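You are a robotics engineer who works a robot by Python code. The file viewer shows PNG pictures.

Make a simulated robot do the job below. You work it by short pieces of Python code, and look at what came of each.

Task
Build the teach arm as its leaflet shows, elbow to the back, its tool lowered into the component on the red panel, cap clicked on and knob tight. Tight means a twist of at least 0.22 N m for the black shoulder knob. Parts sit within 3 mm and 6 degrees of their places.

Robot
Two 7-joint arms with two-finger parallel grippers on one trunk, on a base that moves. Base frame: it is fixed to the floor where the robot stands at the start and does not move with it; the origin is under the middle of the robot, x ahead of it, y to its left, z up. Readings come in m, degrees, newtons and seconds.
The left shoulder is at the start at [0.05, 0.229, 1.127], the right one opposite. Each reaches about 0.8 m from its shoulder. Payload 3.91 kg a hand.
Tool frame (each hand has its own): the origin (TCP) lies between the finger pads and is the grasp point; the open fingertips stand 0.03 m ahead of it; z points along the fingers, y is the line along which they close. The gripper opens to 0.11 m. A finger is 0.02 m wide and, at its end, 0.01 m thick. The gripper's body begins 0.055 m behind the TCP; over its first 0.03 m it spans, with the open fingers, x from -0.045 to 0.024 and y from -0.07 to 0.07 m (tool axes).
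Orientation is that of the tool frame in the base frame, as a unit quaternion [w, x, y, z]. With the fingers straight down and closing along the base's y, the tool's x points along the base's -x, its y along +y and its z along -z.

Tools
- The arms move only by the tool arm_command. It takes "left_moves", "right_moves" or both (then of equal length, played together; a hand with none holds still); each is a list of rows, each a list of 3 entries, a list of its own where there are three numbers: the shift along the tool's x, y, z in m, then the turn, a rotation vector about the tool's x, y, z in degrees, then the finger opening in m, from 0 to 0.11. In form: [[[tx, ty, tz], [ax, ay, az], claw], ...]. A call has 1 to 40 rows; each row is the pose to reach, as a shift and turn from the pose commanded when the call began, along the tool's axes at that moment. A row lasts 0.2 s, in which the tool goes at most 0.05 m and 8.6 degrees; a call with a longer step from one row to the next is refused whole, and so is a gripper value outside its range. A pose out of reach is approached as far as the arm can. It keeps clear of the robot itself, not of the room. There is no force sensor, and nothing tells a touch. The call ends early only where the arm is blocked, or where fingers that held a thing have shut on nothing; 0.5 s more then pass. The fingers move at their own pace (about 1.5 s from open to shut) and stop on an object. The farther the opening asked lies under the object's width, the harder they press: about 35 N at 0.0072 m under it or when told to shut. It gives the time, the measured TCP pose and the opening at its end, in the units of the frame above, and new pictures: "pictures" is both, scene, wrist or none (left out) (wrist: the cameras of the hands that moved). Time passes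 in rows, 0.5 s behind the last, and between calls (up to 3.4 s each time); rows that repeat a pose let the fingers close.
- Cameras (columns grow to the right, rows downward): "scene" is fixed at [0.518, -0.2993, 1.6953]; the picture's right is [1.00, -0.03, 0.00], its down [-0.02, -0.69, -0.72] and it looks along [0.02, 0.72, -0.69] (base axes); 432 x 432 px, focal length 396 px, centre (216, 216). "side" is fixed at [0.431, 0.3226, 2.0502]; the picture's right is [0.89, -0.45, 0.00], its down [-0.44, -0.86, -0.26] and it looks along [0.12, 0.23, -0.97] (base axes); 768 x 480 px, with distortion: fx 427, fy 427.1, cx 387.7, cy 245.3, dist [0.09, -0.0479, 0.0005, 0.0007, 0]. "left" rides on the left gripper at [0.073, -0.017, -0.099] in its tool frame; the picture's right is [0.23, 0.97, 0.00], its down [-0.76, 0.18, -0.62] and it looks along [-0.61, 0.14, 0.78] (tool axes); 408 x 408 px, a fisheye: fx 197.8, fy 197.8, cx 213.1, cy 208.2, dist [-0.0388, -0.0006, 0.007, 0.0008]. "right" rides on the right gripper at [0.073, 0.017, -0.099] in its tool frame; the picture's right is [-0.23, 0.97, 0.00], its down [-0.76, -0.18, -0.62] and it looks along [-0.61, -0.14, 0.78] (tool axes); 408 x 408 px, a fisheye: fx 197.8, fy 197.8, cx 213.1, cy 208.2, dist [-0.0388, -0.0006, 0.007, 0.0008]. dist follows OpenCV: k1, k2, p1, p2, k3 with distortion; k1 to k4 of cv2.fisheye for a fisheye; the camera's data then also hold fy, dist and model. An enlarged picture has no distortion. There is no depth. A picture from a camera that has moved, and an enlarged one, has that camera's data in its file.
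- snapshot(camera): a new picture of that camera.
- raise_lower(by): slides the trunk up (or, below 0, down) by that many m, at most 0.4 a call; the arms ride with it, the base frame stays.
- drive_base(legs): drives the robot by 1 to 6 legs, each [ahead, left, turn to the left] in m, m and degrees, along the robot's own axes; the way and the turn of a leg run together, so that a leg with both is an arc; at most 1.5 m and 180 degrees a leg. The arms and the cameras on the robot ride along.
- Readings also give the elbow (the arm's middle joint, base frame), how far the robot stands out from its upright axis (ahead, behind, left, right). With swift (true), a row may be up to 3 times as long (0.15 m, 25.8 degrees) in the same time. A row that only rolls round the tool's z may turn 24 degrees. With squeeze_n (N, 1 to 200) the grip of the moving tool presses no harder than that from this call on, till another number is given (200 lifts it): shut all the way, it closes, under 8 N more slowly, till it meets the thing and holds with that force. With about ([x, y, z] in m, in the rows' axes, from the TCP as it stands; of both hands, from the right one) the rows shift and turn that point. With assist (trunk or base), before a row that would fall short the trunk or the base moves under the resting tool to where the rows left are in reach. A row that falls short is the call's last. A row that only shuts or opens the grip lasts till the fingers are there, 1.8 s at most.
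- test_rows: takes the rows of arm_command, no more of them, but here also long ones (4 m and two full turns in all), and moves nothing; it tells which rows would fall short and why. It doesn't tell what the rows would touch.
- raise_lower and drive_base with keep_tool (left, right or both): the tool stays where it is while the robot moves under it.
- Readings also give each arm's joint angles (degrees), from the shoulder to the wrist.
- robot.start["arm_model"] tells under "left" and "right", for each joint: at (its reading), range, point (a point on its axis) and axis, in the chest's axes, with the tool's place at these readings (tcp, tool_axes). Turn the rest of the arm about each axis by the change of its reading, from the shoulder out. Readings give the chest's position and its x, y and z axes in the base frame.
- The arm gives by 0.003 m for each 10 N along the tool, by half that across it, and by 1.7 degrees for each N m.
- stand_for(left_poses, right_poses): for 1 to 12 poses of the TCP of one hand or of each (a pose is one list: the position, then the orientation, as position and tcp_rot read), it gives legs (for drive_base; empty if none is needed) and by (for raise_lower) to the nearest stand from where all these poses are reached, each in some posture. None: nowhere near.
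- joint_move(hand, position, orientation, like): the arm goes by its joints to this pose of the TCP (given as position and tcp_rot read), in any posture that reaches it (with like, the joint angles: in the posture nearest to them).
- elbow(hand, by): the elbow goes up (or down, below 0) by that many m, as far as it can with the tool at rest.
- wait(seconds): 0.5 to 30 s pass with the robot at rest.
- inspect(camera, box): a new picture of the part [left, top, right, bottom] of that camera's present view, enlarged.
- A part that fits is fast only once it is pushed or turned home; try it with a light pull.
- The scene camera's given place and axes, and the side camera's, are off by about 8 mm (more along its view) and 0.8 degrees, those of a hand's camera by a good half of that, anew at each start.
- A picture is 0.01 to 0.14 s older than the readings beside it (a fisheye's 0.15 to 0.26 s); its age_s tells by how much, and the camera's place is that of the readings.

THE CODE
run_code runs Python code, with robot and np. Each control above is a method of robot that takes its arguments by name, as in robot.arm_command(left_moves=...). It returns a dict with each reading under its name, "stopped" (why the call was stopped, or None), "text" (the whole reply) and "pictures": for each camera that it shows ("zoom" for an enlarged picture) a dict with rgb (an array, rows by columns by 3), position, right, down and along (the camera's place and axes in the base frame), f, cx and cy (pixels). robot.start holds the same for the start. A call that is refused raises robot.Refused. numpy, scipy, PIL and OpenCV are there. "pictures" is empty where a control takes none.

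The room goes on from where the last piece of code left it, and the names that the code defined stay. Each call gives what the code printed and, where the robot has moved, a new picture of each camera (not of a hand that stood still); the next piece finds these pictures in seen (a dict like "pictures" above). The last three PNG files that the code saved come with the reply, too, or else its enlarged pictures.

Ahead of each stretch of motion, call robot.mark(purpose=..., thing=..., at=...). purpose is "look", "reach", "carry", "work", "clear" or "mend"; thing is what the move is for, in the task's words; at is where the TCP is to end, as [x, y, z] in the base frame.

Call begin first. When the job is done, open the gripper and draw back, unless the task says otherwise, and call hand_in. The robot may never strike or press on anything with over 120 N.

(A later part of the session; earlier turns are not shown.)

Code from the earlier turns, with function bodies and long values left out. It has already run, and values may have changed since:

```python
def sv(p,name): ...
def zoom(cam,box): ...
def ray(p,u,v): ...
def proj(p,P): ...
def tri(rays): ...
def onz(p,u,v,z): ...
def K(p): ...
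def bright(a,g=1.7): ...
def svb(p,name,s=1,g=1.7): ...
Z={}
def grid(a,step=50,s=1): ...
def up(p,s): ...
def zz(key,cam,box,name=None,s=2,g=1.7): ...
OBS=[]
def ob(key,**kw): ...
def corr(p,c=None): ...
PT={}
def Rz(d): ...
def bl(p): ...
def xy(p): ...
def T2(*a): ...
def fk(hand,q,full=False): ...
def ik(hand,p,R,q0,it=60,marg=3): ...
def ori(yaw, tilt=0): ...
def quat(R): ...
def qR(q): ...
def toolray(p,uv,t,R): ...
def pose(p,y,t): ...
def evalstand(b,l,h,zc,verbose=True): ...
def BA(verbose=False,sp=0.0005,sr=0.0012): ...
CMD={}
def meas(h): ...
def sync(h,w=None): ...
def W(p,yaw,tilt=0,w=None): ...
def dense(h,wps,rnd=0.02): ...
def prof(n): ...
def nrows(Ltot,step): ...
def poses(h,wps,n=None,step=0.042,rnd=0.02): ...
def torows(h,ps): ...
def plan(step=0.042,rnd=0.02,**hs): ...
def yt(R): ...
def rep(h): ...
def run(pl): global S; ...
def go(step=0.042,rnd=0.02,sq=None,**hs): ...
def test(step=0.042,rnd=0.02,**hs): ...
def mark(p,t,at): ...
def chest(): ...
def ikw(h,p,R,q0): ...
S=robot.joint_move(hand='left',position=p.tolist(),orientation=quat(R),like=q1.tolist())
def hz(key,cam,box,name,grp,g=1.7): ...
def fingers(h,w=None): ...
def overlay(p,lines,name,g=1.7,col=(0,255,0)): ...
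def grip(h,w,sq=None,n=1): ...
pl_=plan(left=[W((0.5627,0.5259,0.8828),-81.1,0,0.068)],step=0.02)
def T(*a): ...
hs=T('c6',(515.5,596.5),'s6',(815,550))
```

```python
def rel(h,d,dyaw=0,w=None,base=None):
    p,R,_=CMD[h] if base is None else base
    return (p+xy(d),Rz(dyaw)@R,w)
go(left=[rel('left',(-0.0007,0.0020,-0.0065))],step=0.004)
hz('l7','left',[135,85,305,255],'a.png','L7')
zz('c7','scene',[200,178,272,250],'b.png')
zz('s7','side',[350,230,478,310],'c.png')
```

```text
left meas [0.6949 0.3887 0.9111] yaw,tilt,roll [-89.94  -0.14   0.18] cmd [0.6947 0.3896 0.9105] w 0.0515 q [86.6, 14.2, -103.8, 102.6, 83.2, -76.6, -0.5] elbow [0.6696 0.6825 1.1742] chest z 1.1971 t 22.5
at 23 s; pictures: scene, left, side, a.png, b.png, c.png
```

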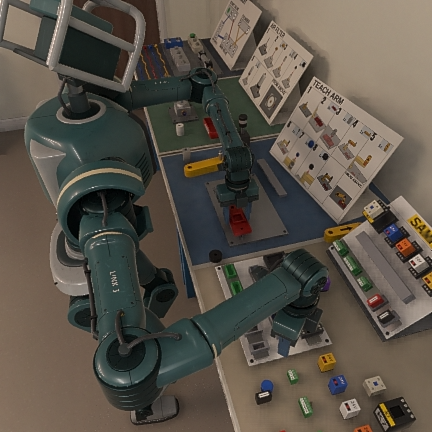

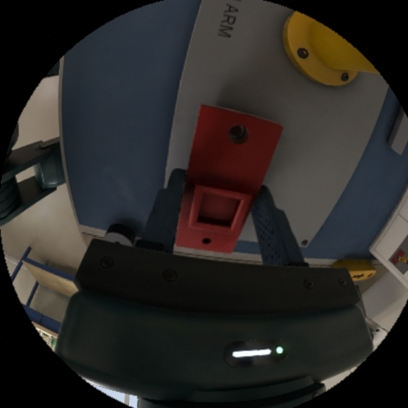

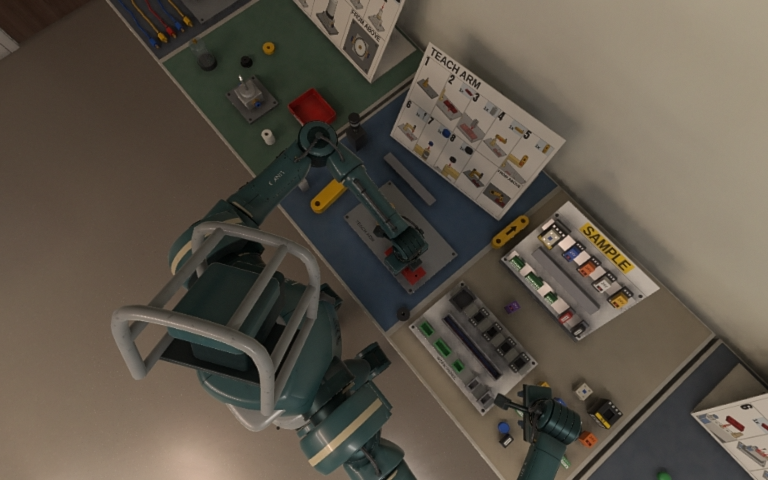

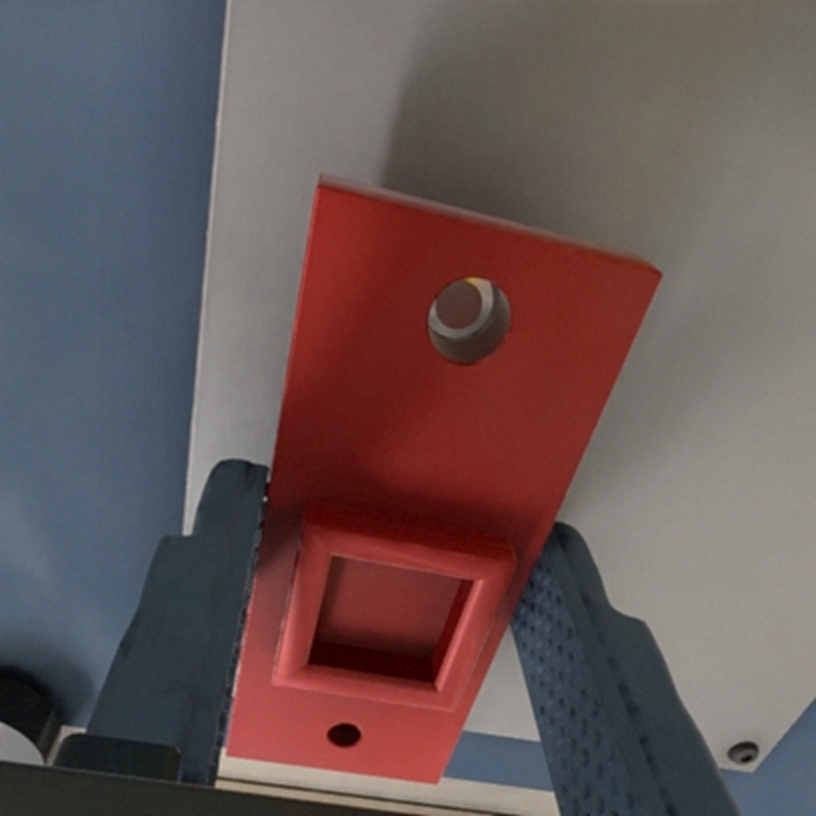

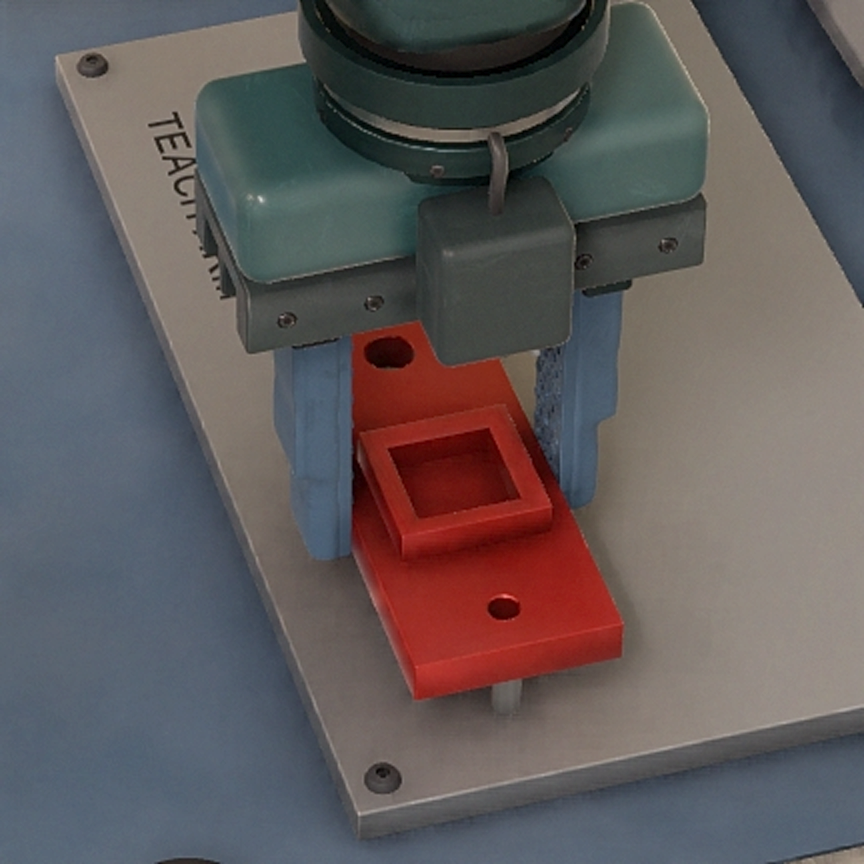

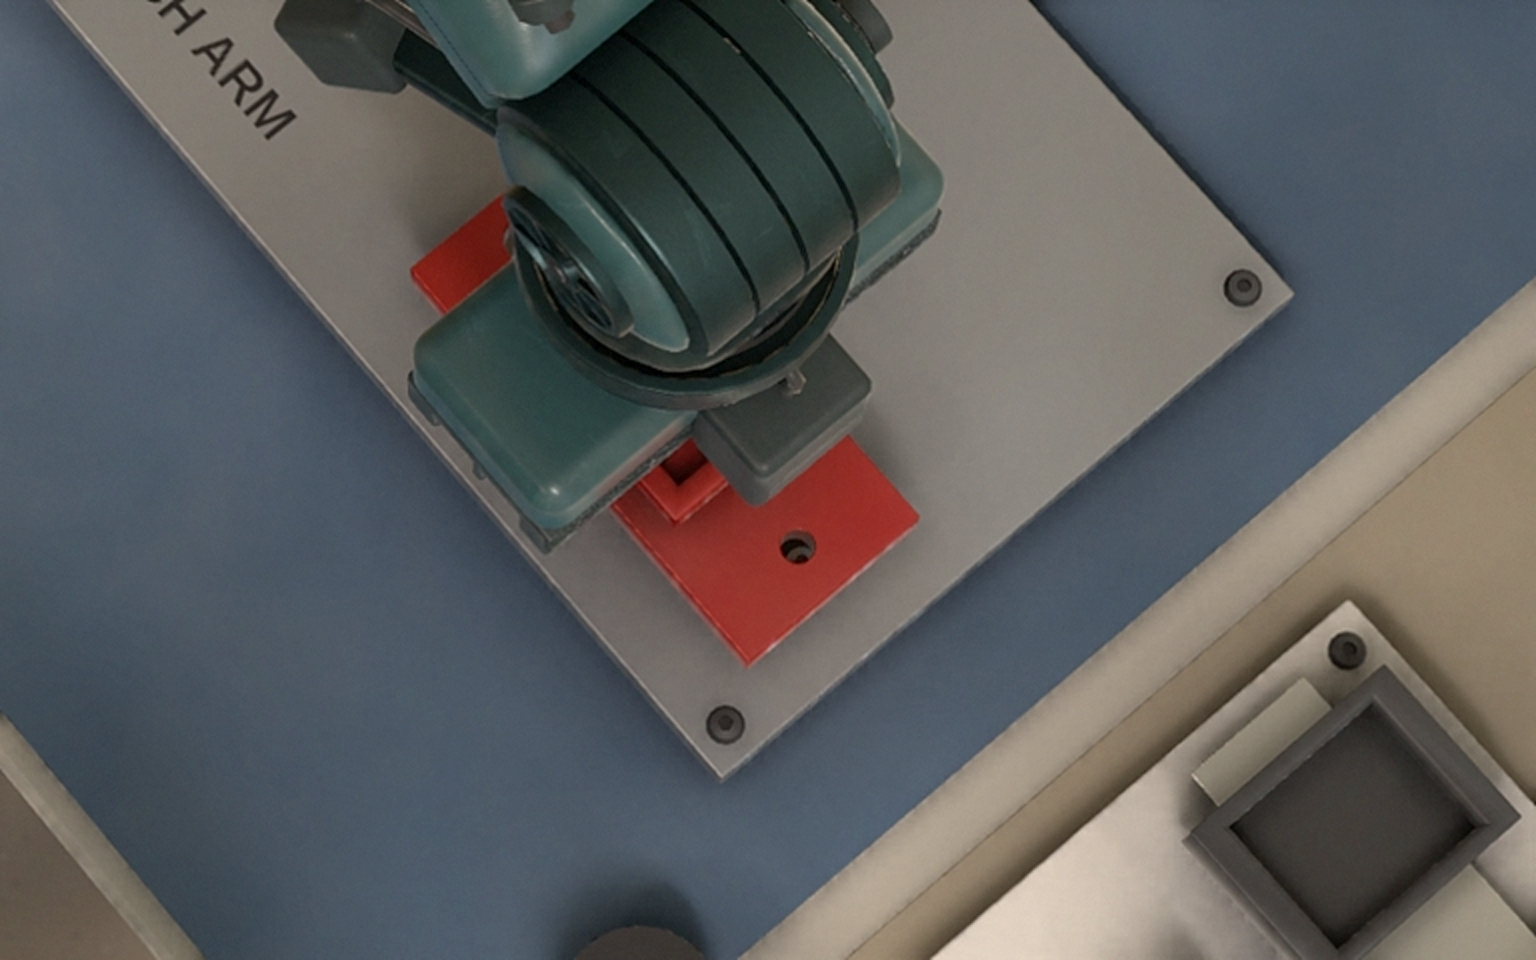

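```python
hs=T('c7',(504,606.5),'s7',(798,546.5));hb=bl(onz(corr(Z['c7']),389.5,352.5,hs[2]))
d=(bl(PT['pinS'])+bl(PT['pinB'])-hs-hb)/2;print(hb,d)
print('hand',bl(onz(corr(Z['l7']),459,304,0.881)),bl(onz(corr(Z['l7']),469,320.5,hs[2])))
assert np.abs(d[:2]).max()<0.002
dz=0.8629+0.012-hs[2]-0.0015
mark('work','red panel onto its two pins',bl(CMD['left'][0])+[d[0],d[1],dz])
go(left=[rel('left',(d[0],d[1],-0.001)),rel('left',(d[0],d[1],dz))],step=0.004,rnd=0)
zz('c8','scene',[200,178,272,250],'b.png')
zz('s8','side',[350,230,478,310],'c.png')
```

```text
[0.6949 0.3422 0.8953] [0.07 0.07]
[0.6948 0.436  0.8953] [ 0.0006 -0.0016 -0.0144]
hand [0.695  0.4338 0.881 ] [0.6945 0.4352 0.8953]
left meas [0.6952 0.3875 0.8923] yaw,tilt,roll [-89.93   0.02   0.16] cmd [0.6953 0.388  0.8886] w 0.0515 q [84.4, 13.5, -105.0, 101.0, 81.2, -75.1, -0.8] elbow [0.6698 0.6764 1.1635] chest z 1.1972 t 24.3
at 24 s; pictures: scene, left, side, b.png, c.png
```

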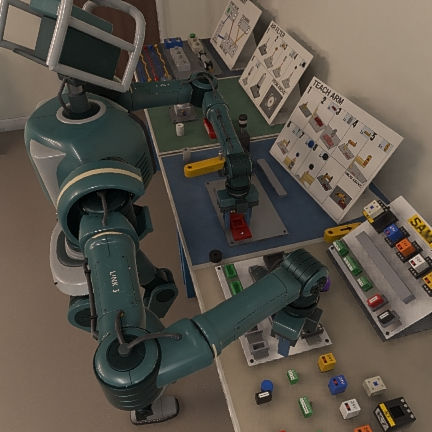

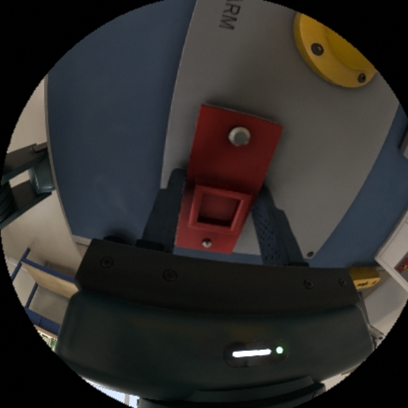

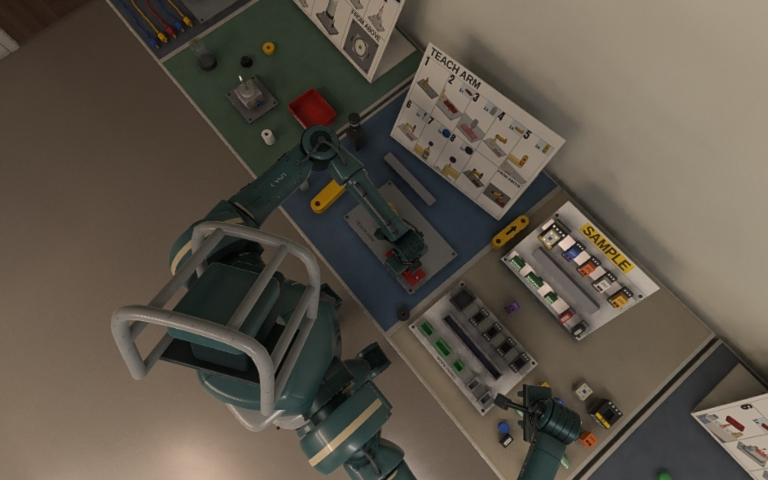

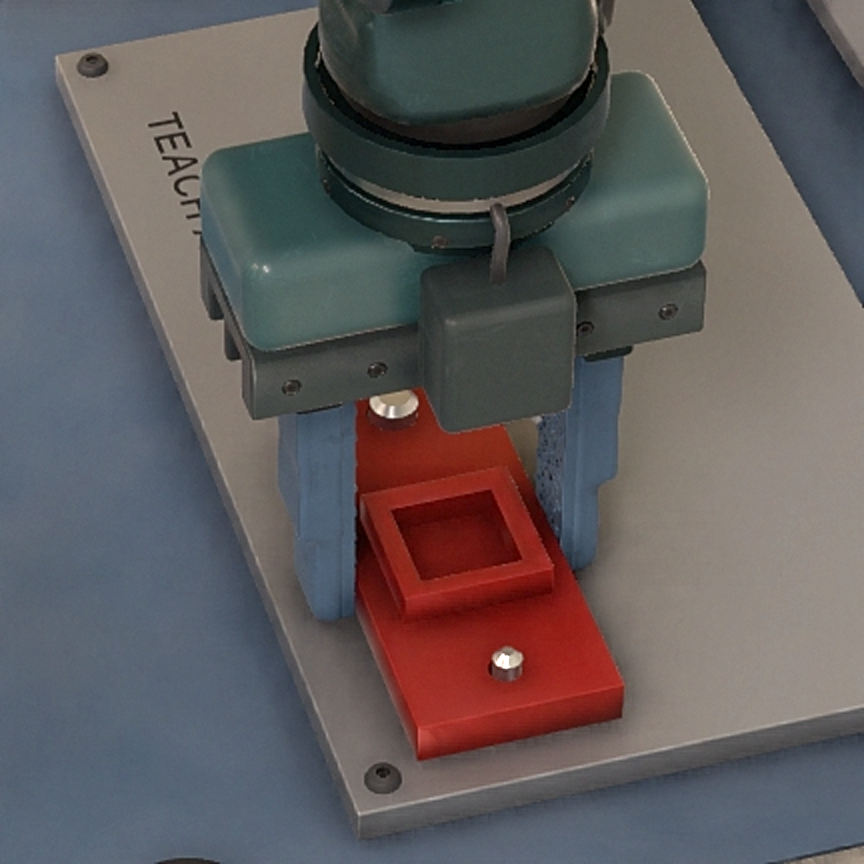

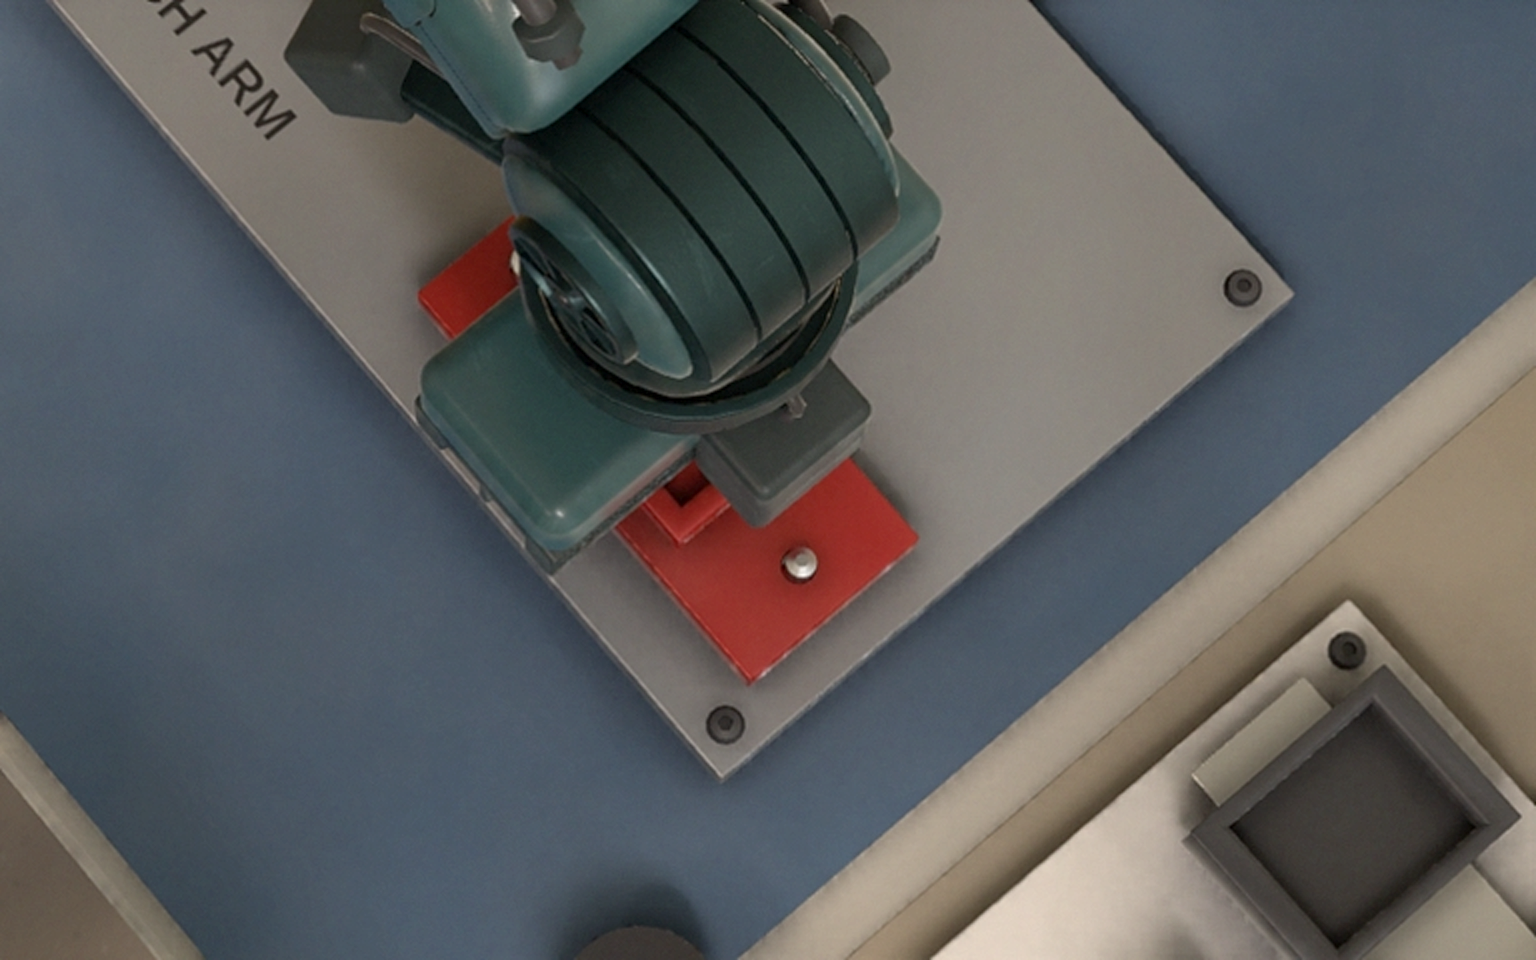

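```python
a=T('c8',(624,683),'s8',(919,538));T('c8',(417,728),'s8',(749,683))
assert abs(a[2]-0.875)<0.0015
k=[bl(PT['k%d'%i]) for i in(1,2,3,4)];print(k,[np.linalg.norm(k[i]-k[i-1]) for i in range(4)],[np.degrees(np.arctan2(*(k[i]-k[i-1])[1::-1])) for i in range(4)])
mark('clear','red panel',(0.695,0.388,0.95))
grip('left',0.066)
mark('reach','component',(0.622,0.767,0.96))
go(left=[W((0.695,0.388,0.945),-90,0,0.066),W((0.64,0.50,0.995),-91),W((0.622,0.74,0.995),-94,0,0.055),W((0.622,0.767,0.955),-94.4,0,0.05)],rnd=0.04)
hz('l9','left',[150,85,290,225],'a.png','L9')
zz('c9','scene',[160,110,232,182],'b.png')
```

```text
[0.721  0.3277 0.8758] [0.03 0.03]
[0.6687 0.3274 0.8758] [0.18 0.18]
[array([0.6107, 0.7798, 0.9039]), array([0.636 , 0.7779, 0.9038]), array([0.6338, 0.7534, 0.9039]), array([0.6087, 0.7555, 0.904 ])] [np.float64(0.024391898901153074), np.float64(0.025338763167426205), np.float64(0.02465061156311285), np.float64(0.02522491150915825)] [np.float64(85.19756998306), np.float64(-4.16927462098685), np.float64(-95.06283478825092), np.float64(175.24715697582513)]
left meas [0.694  0.3877 0.8927] yaw,tilt,roll [-89.93   0.     0.  ] cmd [0.6953 0.388  0.8886] w 0.0654 q [84.4, 13.6, -105.0, 101.0, 81.2, -75.1, -0.8] elbow [0.6707 0.6735 1.1616] chest z 1.1971 t 24.9
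left meas [0.6216 0.7705 0.9544] yaw,tilt,roll [-94.41  -0.15   0.17] cmd [0.622 0.767 0.955] w 0.0491 q [91.5, 92.3, -103.0, 129.2, 82.4, -81.0, -57.1] elbow [0.3717 0.9347 1.1936] chest z 1.1976 t 28.3
at 28 s; pictures: scene, left, side, a.png, b.png
```

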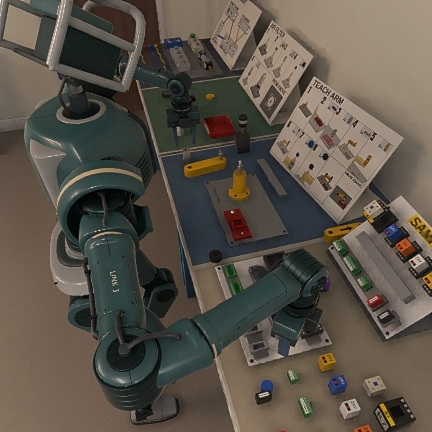

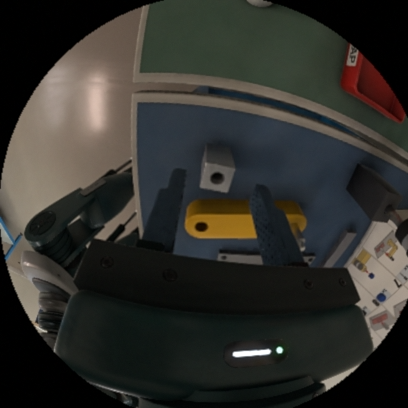

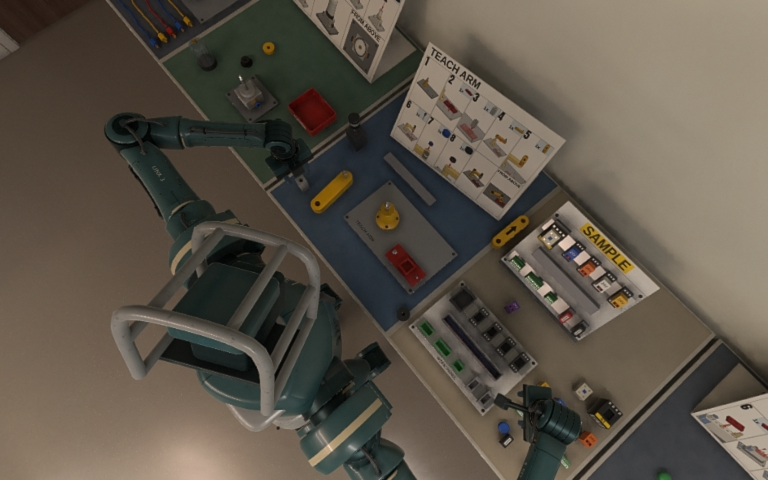

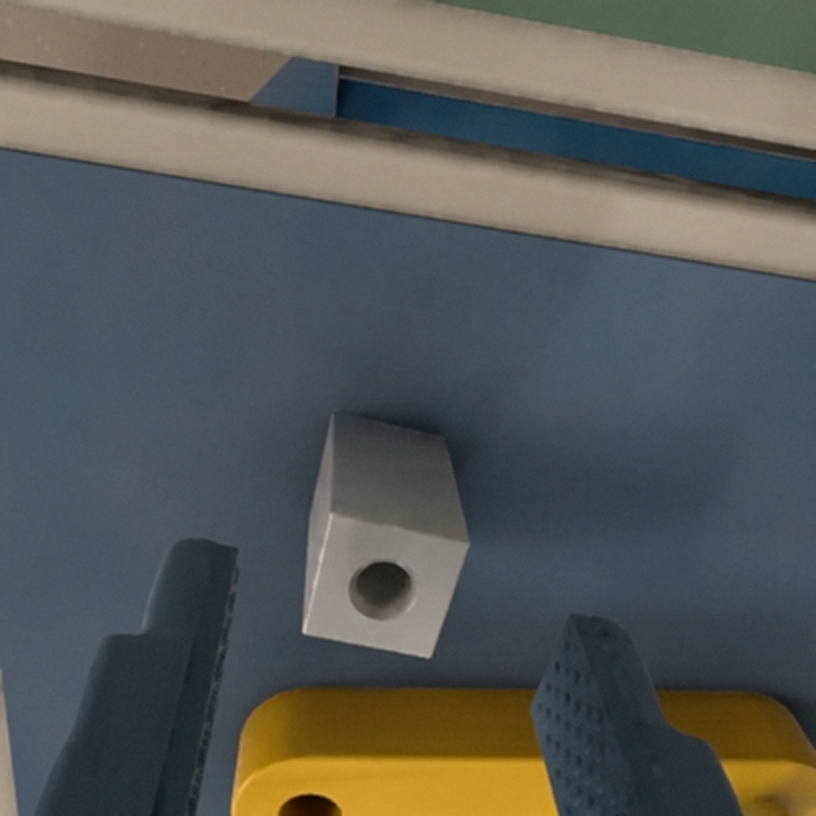

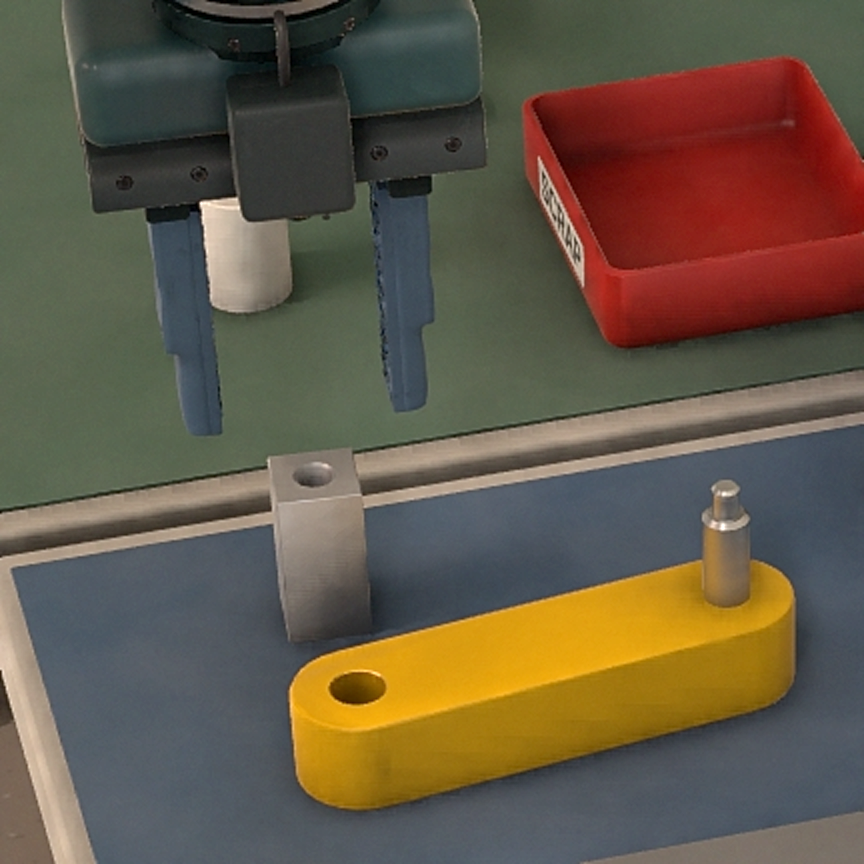

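```python
mark('reach','component',(0.622,0.767,0.907))
go(left=[W((0.6225,0.766,0.907),-94.6,0,0.042)],step=0.02)
zz('c10','scene',[160,110,232,182],'a.png')
zz('c_nest','scene',[200,178,272,250],'b.png')
zz('s_nest','side',[340,215,468,295],'c.png')
```

```text
left meas [0.6214 0.7664 0.9059] yaw,tilt,roll [-94.41  -0.15   0.17] cmd [0.6225 0.766  0.907 ] w 0.0436 q [85.4, 89.5, -107.2, 126.9, 76.2, -72.6, -55.0] elbow [0.3899 0.9317 1.1912] chest z 1.1976 t 29.5
at 29 s; pictures: scene, left, side, a.png, b.png, c.png
```

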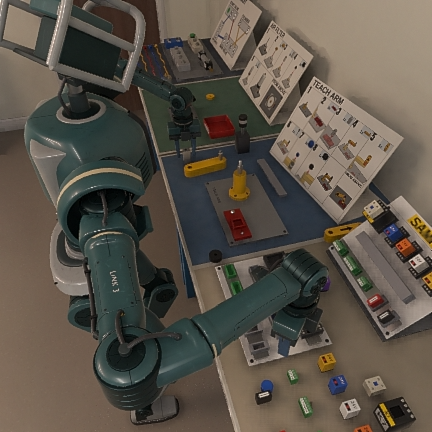

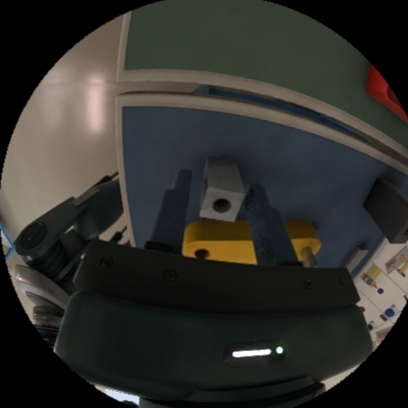

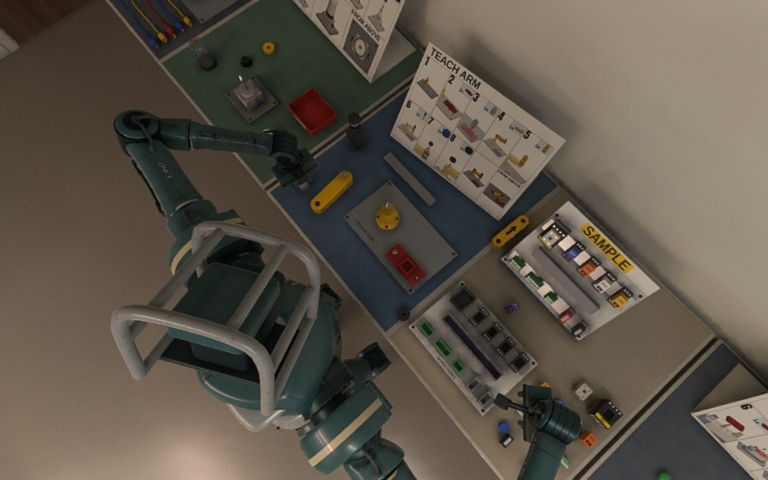

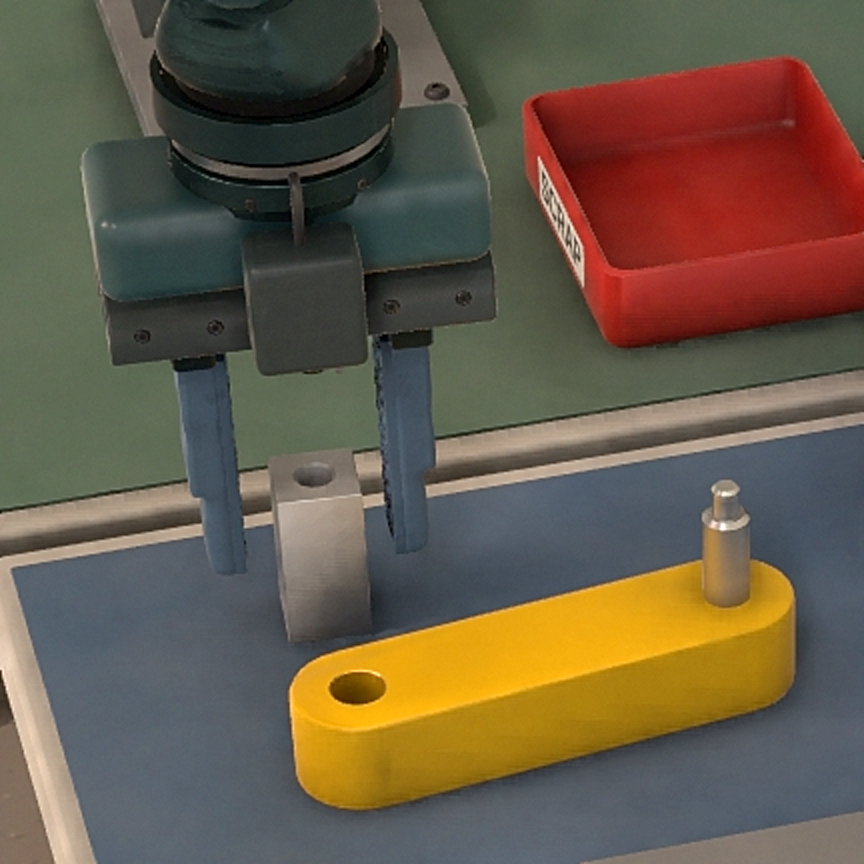

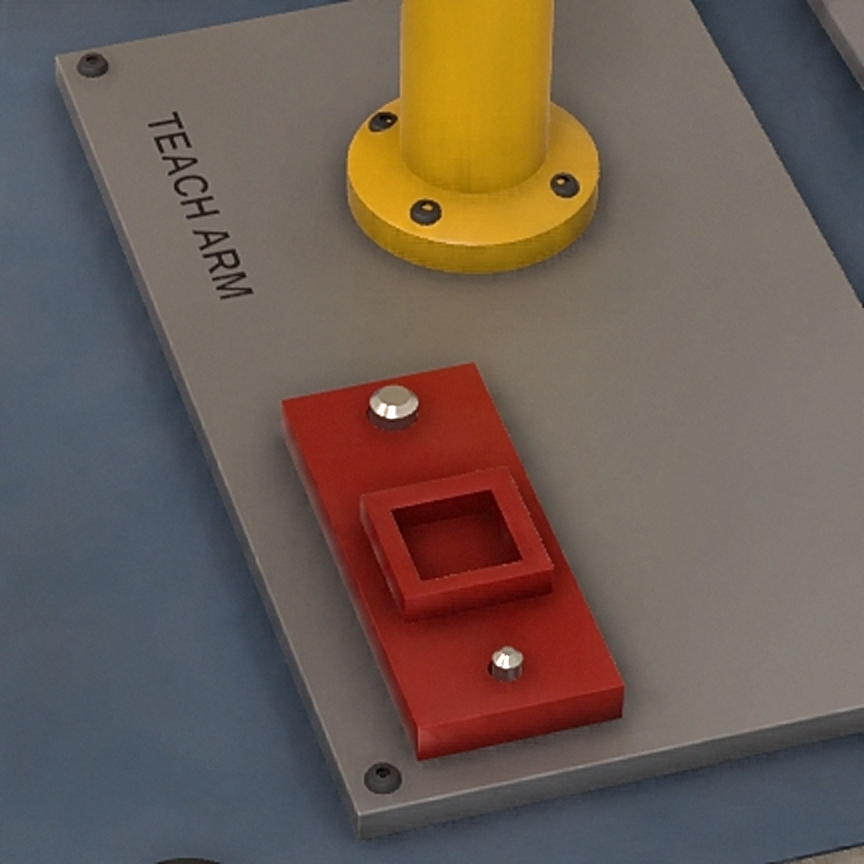

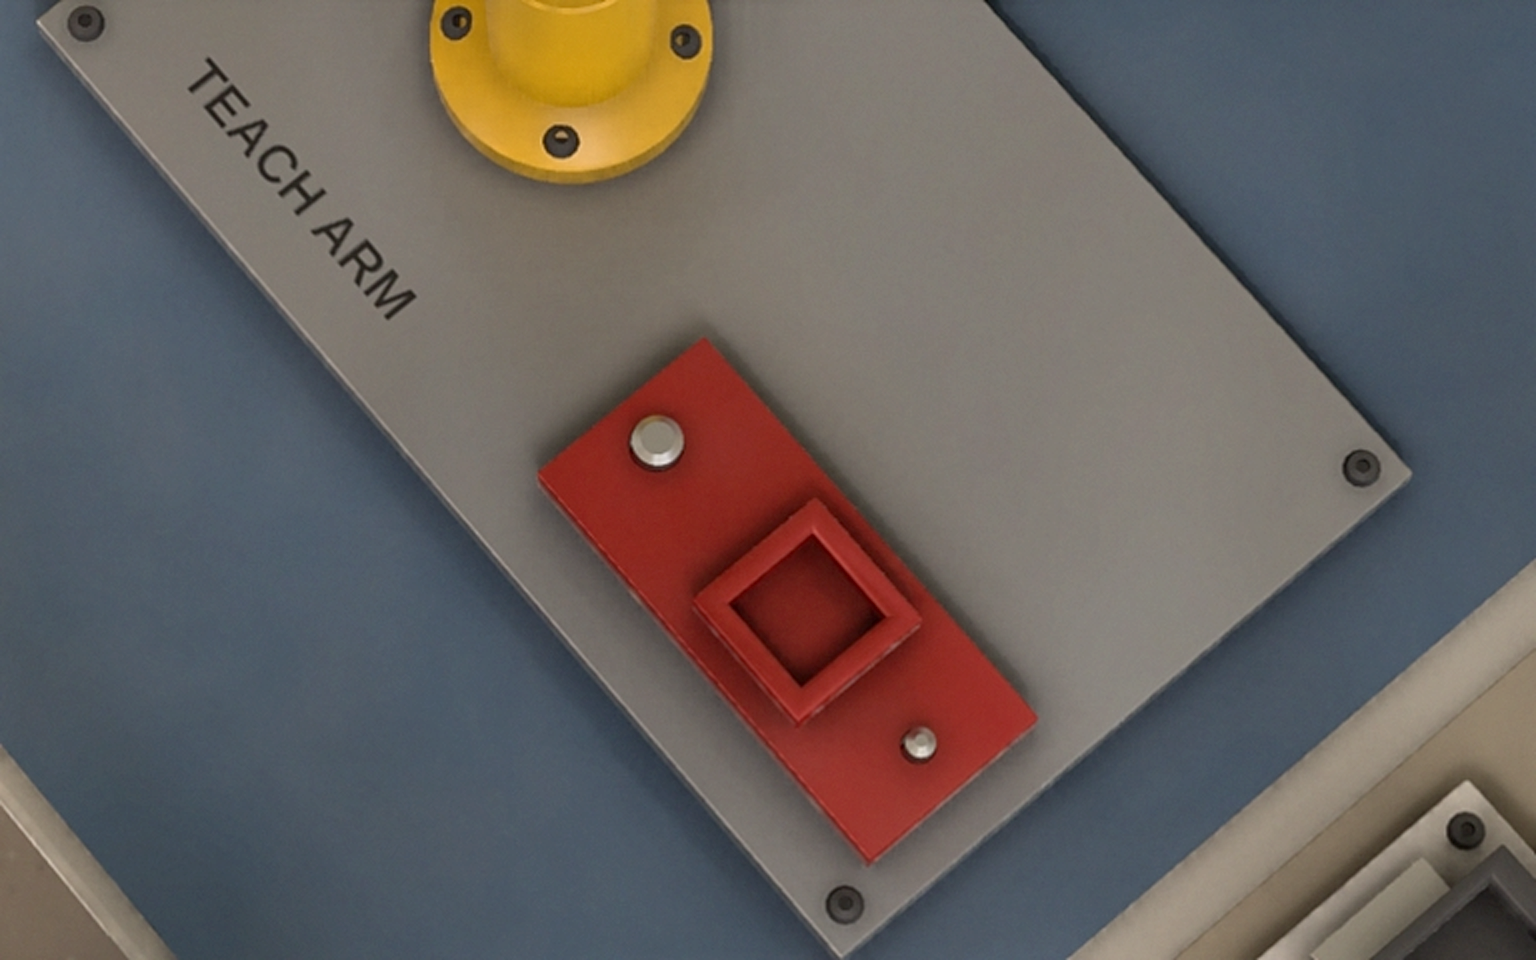

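```python
N=np.array([T('c_nest',a,'s_nest',b) for a,b in[((392,508),(729,604)),((492,489),(813,534)),((522,559),(886,615)),((420,581),(802,687))]])
NEST=N.mean(0);print(NEST)
grip('left',0.017)
assert 0.021<S['left_gripper_width']<0.027
gp=bl(meas('left')[0]);gz=gp[2]-0.8531;print('tcp above bottom',gz)
mark('carry','component',(NEST[0],NEST[1],0.8755+gz))
go(left=[W((0.6225,0.766,0.975),-94.6),W((0.63,0.60,0.985),-93),W((0.66,0.46,0.98),-91),W((NEST[0],NEST[1],0.975),-90),W((NEST[0],NEST[1],0.8835+gz+0.007),-90)],rnd=0.03,step=0.038)
hz('l11','left',[150,95,290,235],'a.png','L11')
zz('c11','scene',[200,170,272,242],'b.png')
zz('s11','side',[340,215,468,295],'c.png')
```

```text
[0.6824 0.3933 0.8838] [0.16 0.16]
[0.7084 0.3934 0.8831] [0.21 0.21]
[0.7084 0.368  0.883 ] [0.19 0.19]
[0.6823 0.3676 0.883 ] [0.29 0.29]
[0.6954 0.3806 0.8832]
left meas [0.6213 0.7665 0.9058] yaw,tilt,roll [-94.41  -0.15   0.17] cmd [0.6225 0.766  0.907 ] w 0.0246 q [85.3, 89.4, -107.1, 126.9, 76.2, -72.7, -55.0] elbow [0.3899 0.9317 1.1912] chest z 1.1976 t 30.6
tcp above bottom 0.05270000000000008
left meas [0.6966 0.3799 0.9433] yaw,tilt,roll [-89.77   0.07  -0.09] cmd [0.6954 0.3806 0.9432] w 0.0246 q [90.3, 13.3, -101.5, 102.5, 87.8, -78.7, -0.7] elbow [0.6744 0.6742 1.1916] chest z 1.1945 t 34.1
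at 34 s; pictures: scene, left, side, a.png, b.png, c.png
```

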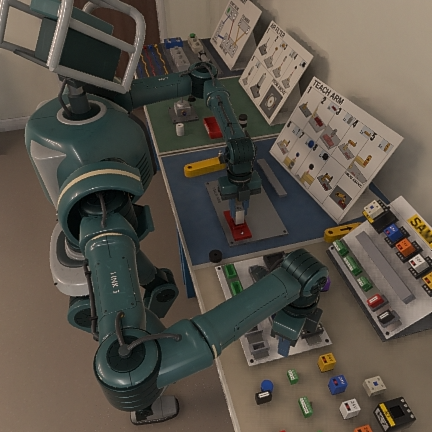

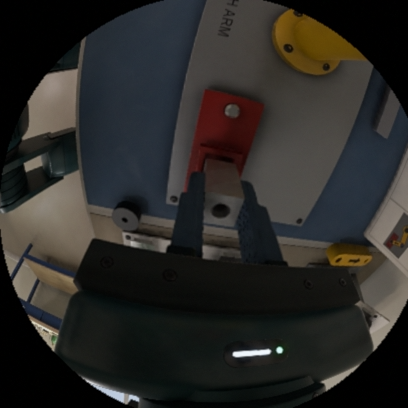

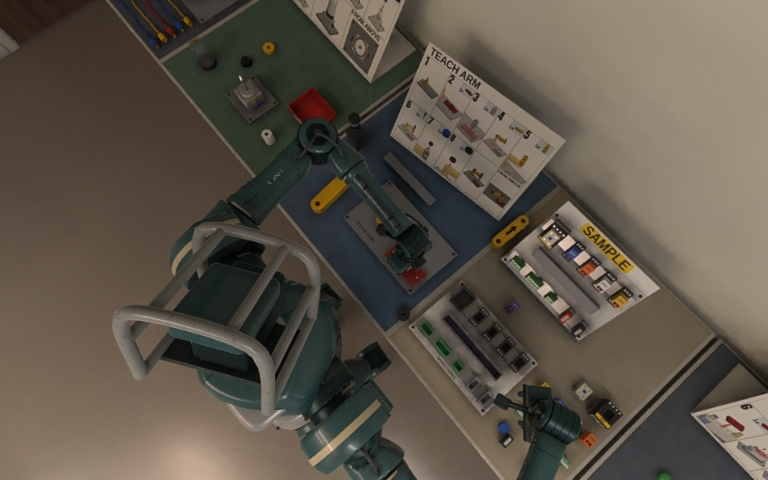

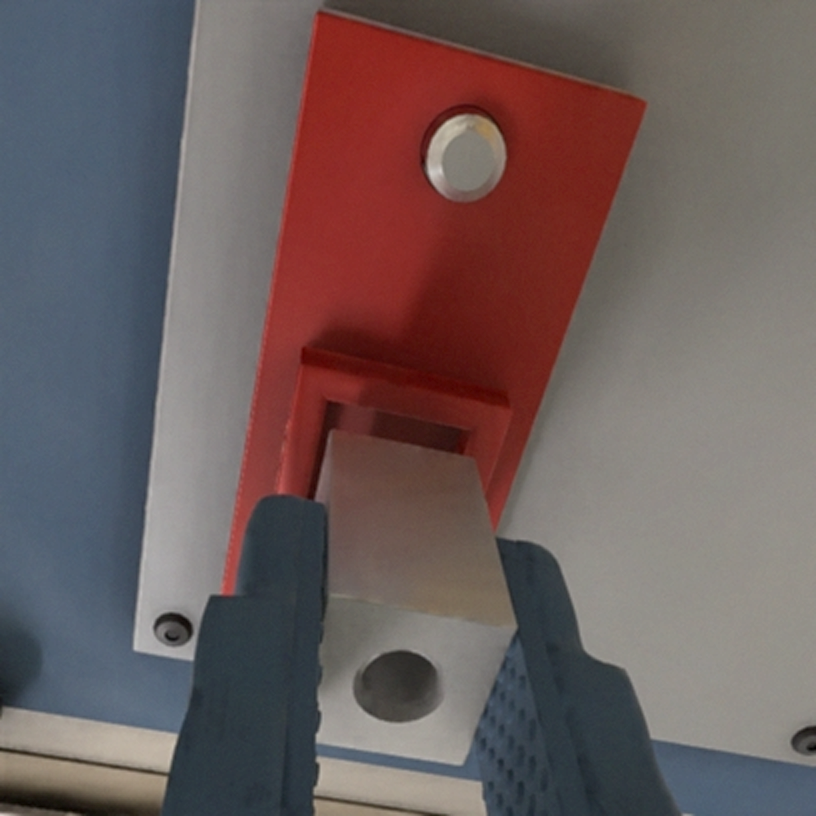

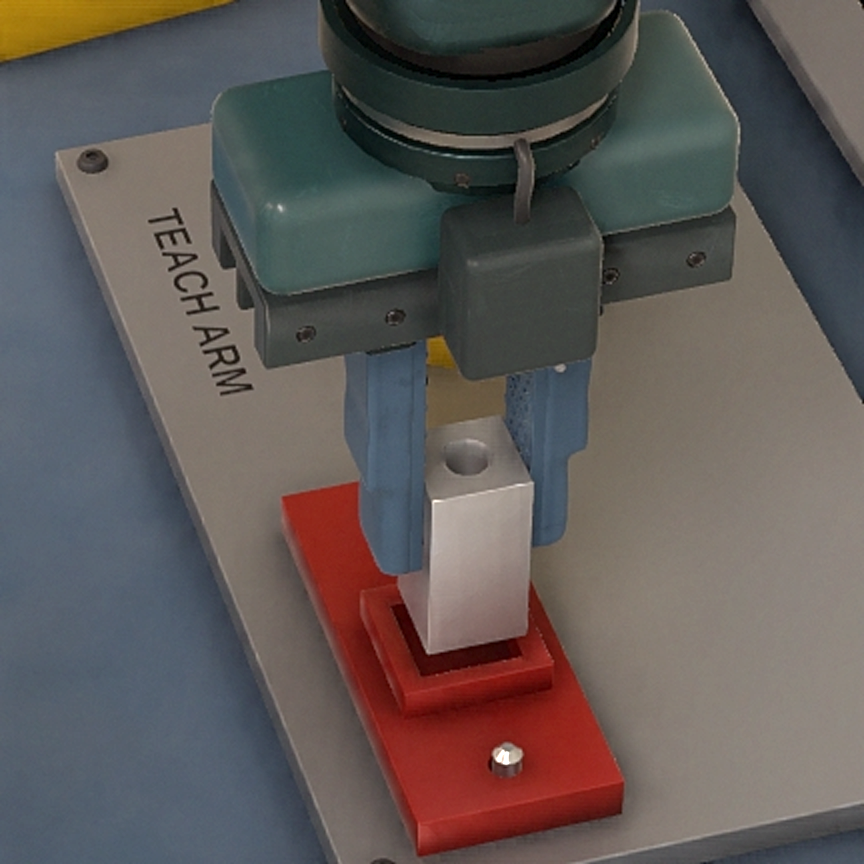

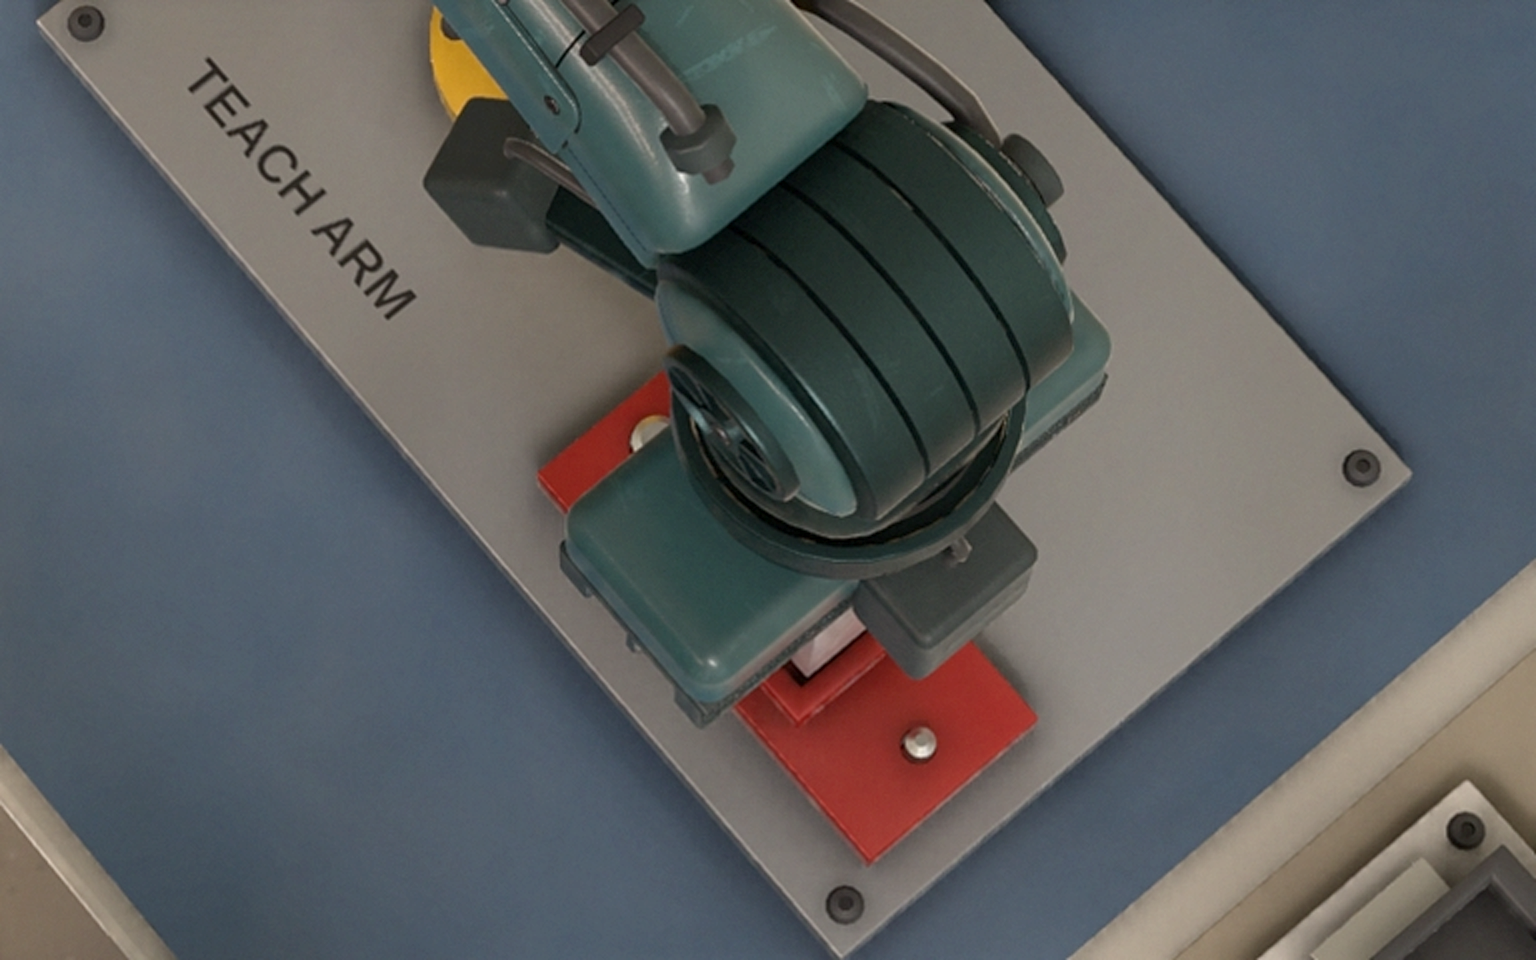

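```python
a=T('c11',(428,654),'s11',(808,677))
zb=0.8906
for uv in[(428,654),(527,634)]: print('scene',bl(onz(corr(Z['c11']),*uv,zb)))
for uv in[(330,431),(476,459)]: print('hand comp',bl(onz(corr(Z['l11']),*uv,zb)))
for uv in[(327,400),(469,430)]: print('hand nest',bl(onz(corr(Z['l11']),*uv,0.8832)))
print('pin',bl(onz(corr(Z['l11']),467,160,0.881)))
T('c11',(467,457),'l11',(398,686))
```

```text
[0.6839 0.3675 0.8905] [0.03 0.03]
scene [0.6838 0.3675 0.8906]
scene [0.709  0.3673 0.8906]
hand comp [0.6841 0.3893 0.8906]
hand comp [0.7096 0.3897 0.8906]
hand nest [0.683  0.3915 0.8832]
hand nest [0.7086 0.3916 0.8832]
pin [0.6963 0.4322 0.881 ]
[0.6962 0.3784 0.9428] [0.12 0.12]
at 34 s; pictures: none, as the robot has not moved
```

```python
mark('work','component into the nest of the red panel',(0.6949,0.3811,0.9262))
go(left=[rel('left',(-0.0005,0.0005,-0.002)),rel('left',(-0.0005,0.0005,-0.017))],step=0.0035,rnd=0)
zz('c12','scene',[200,170,272,242],'b.png')
hz('l12','left',[150,95,290,235],'a.png','L12')
```

```text
left meas [0.6938 0.3812 0.9276] yaw,tilt,roll [-89.93  -0.07   0.09] cmd [0.6949 0.3811 0.9262] w 0.0246 q [88.8, 13.0, -102.7, 102.3, 85.9, -77.6, -0.3] elbow [0.6717 0.6725 1.1818] chest z 1.1946 t 35.5
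at 36 s; pictures: scene, left, side, b.png, a.png
```

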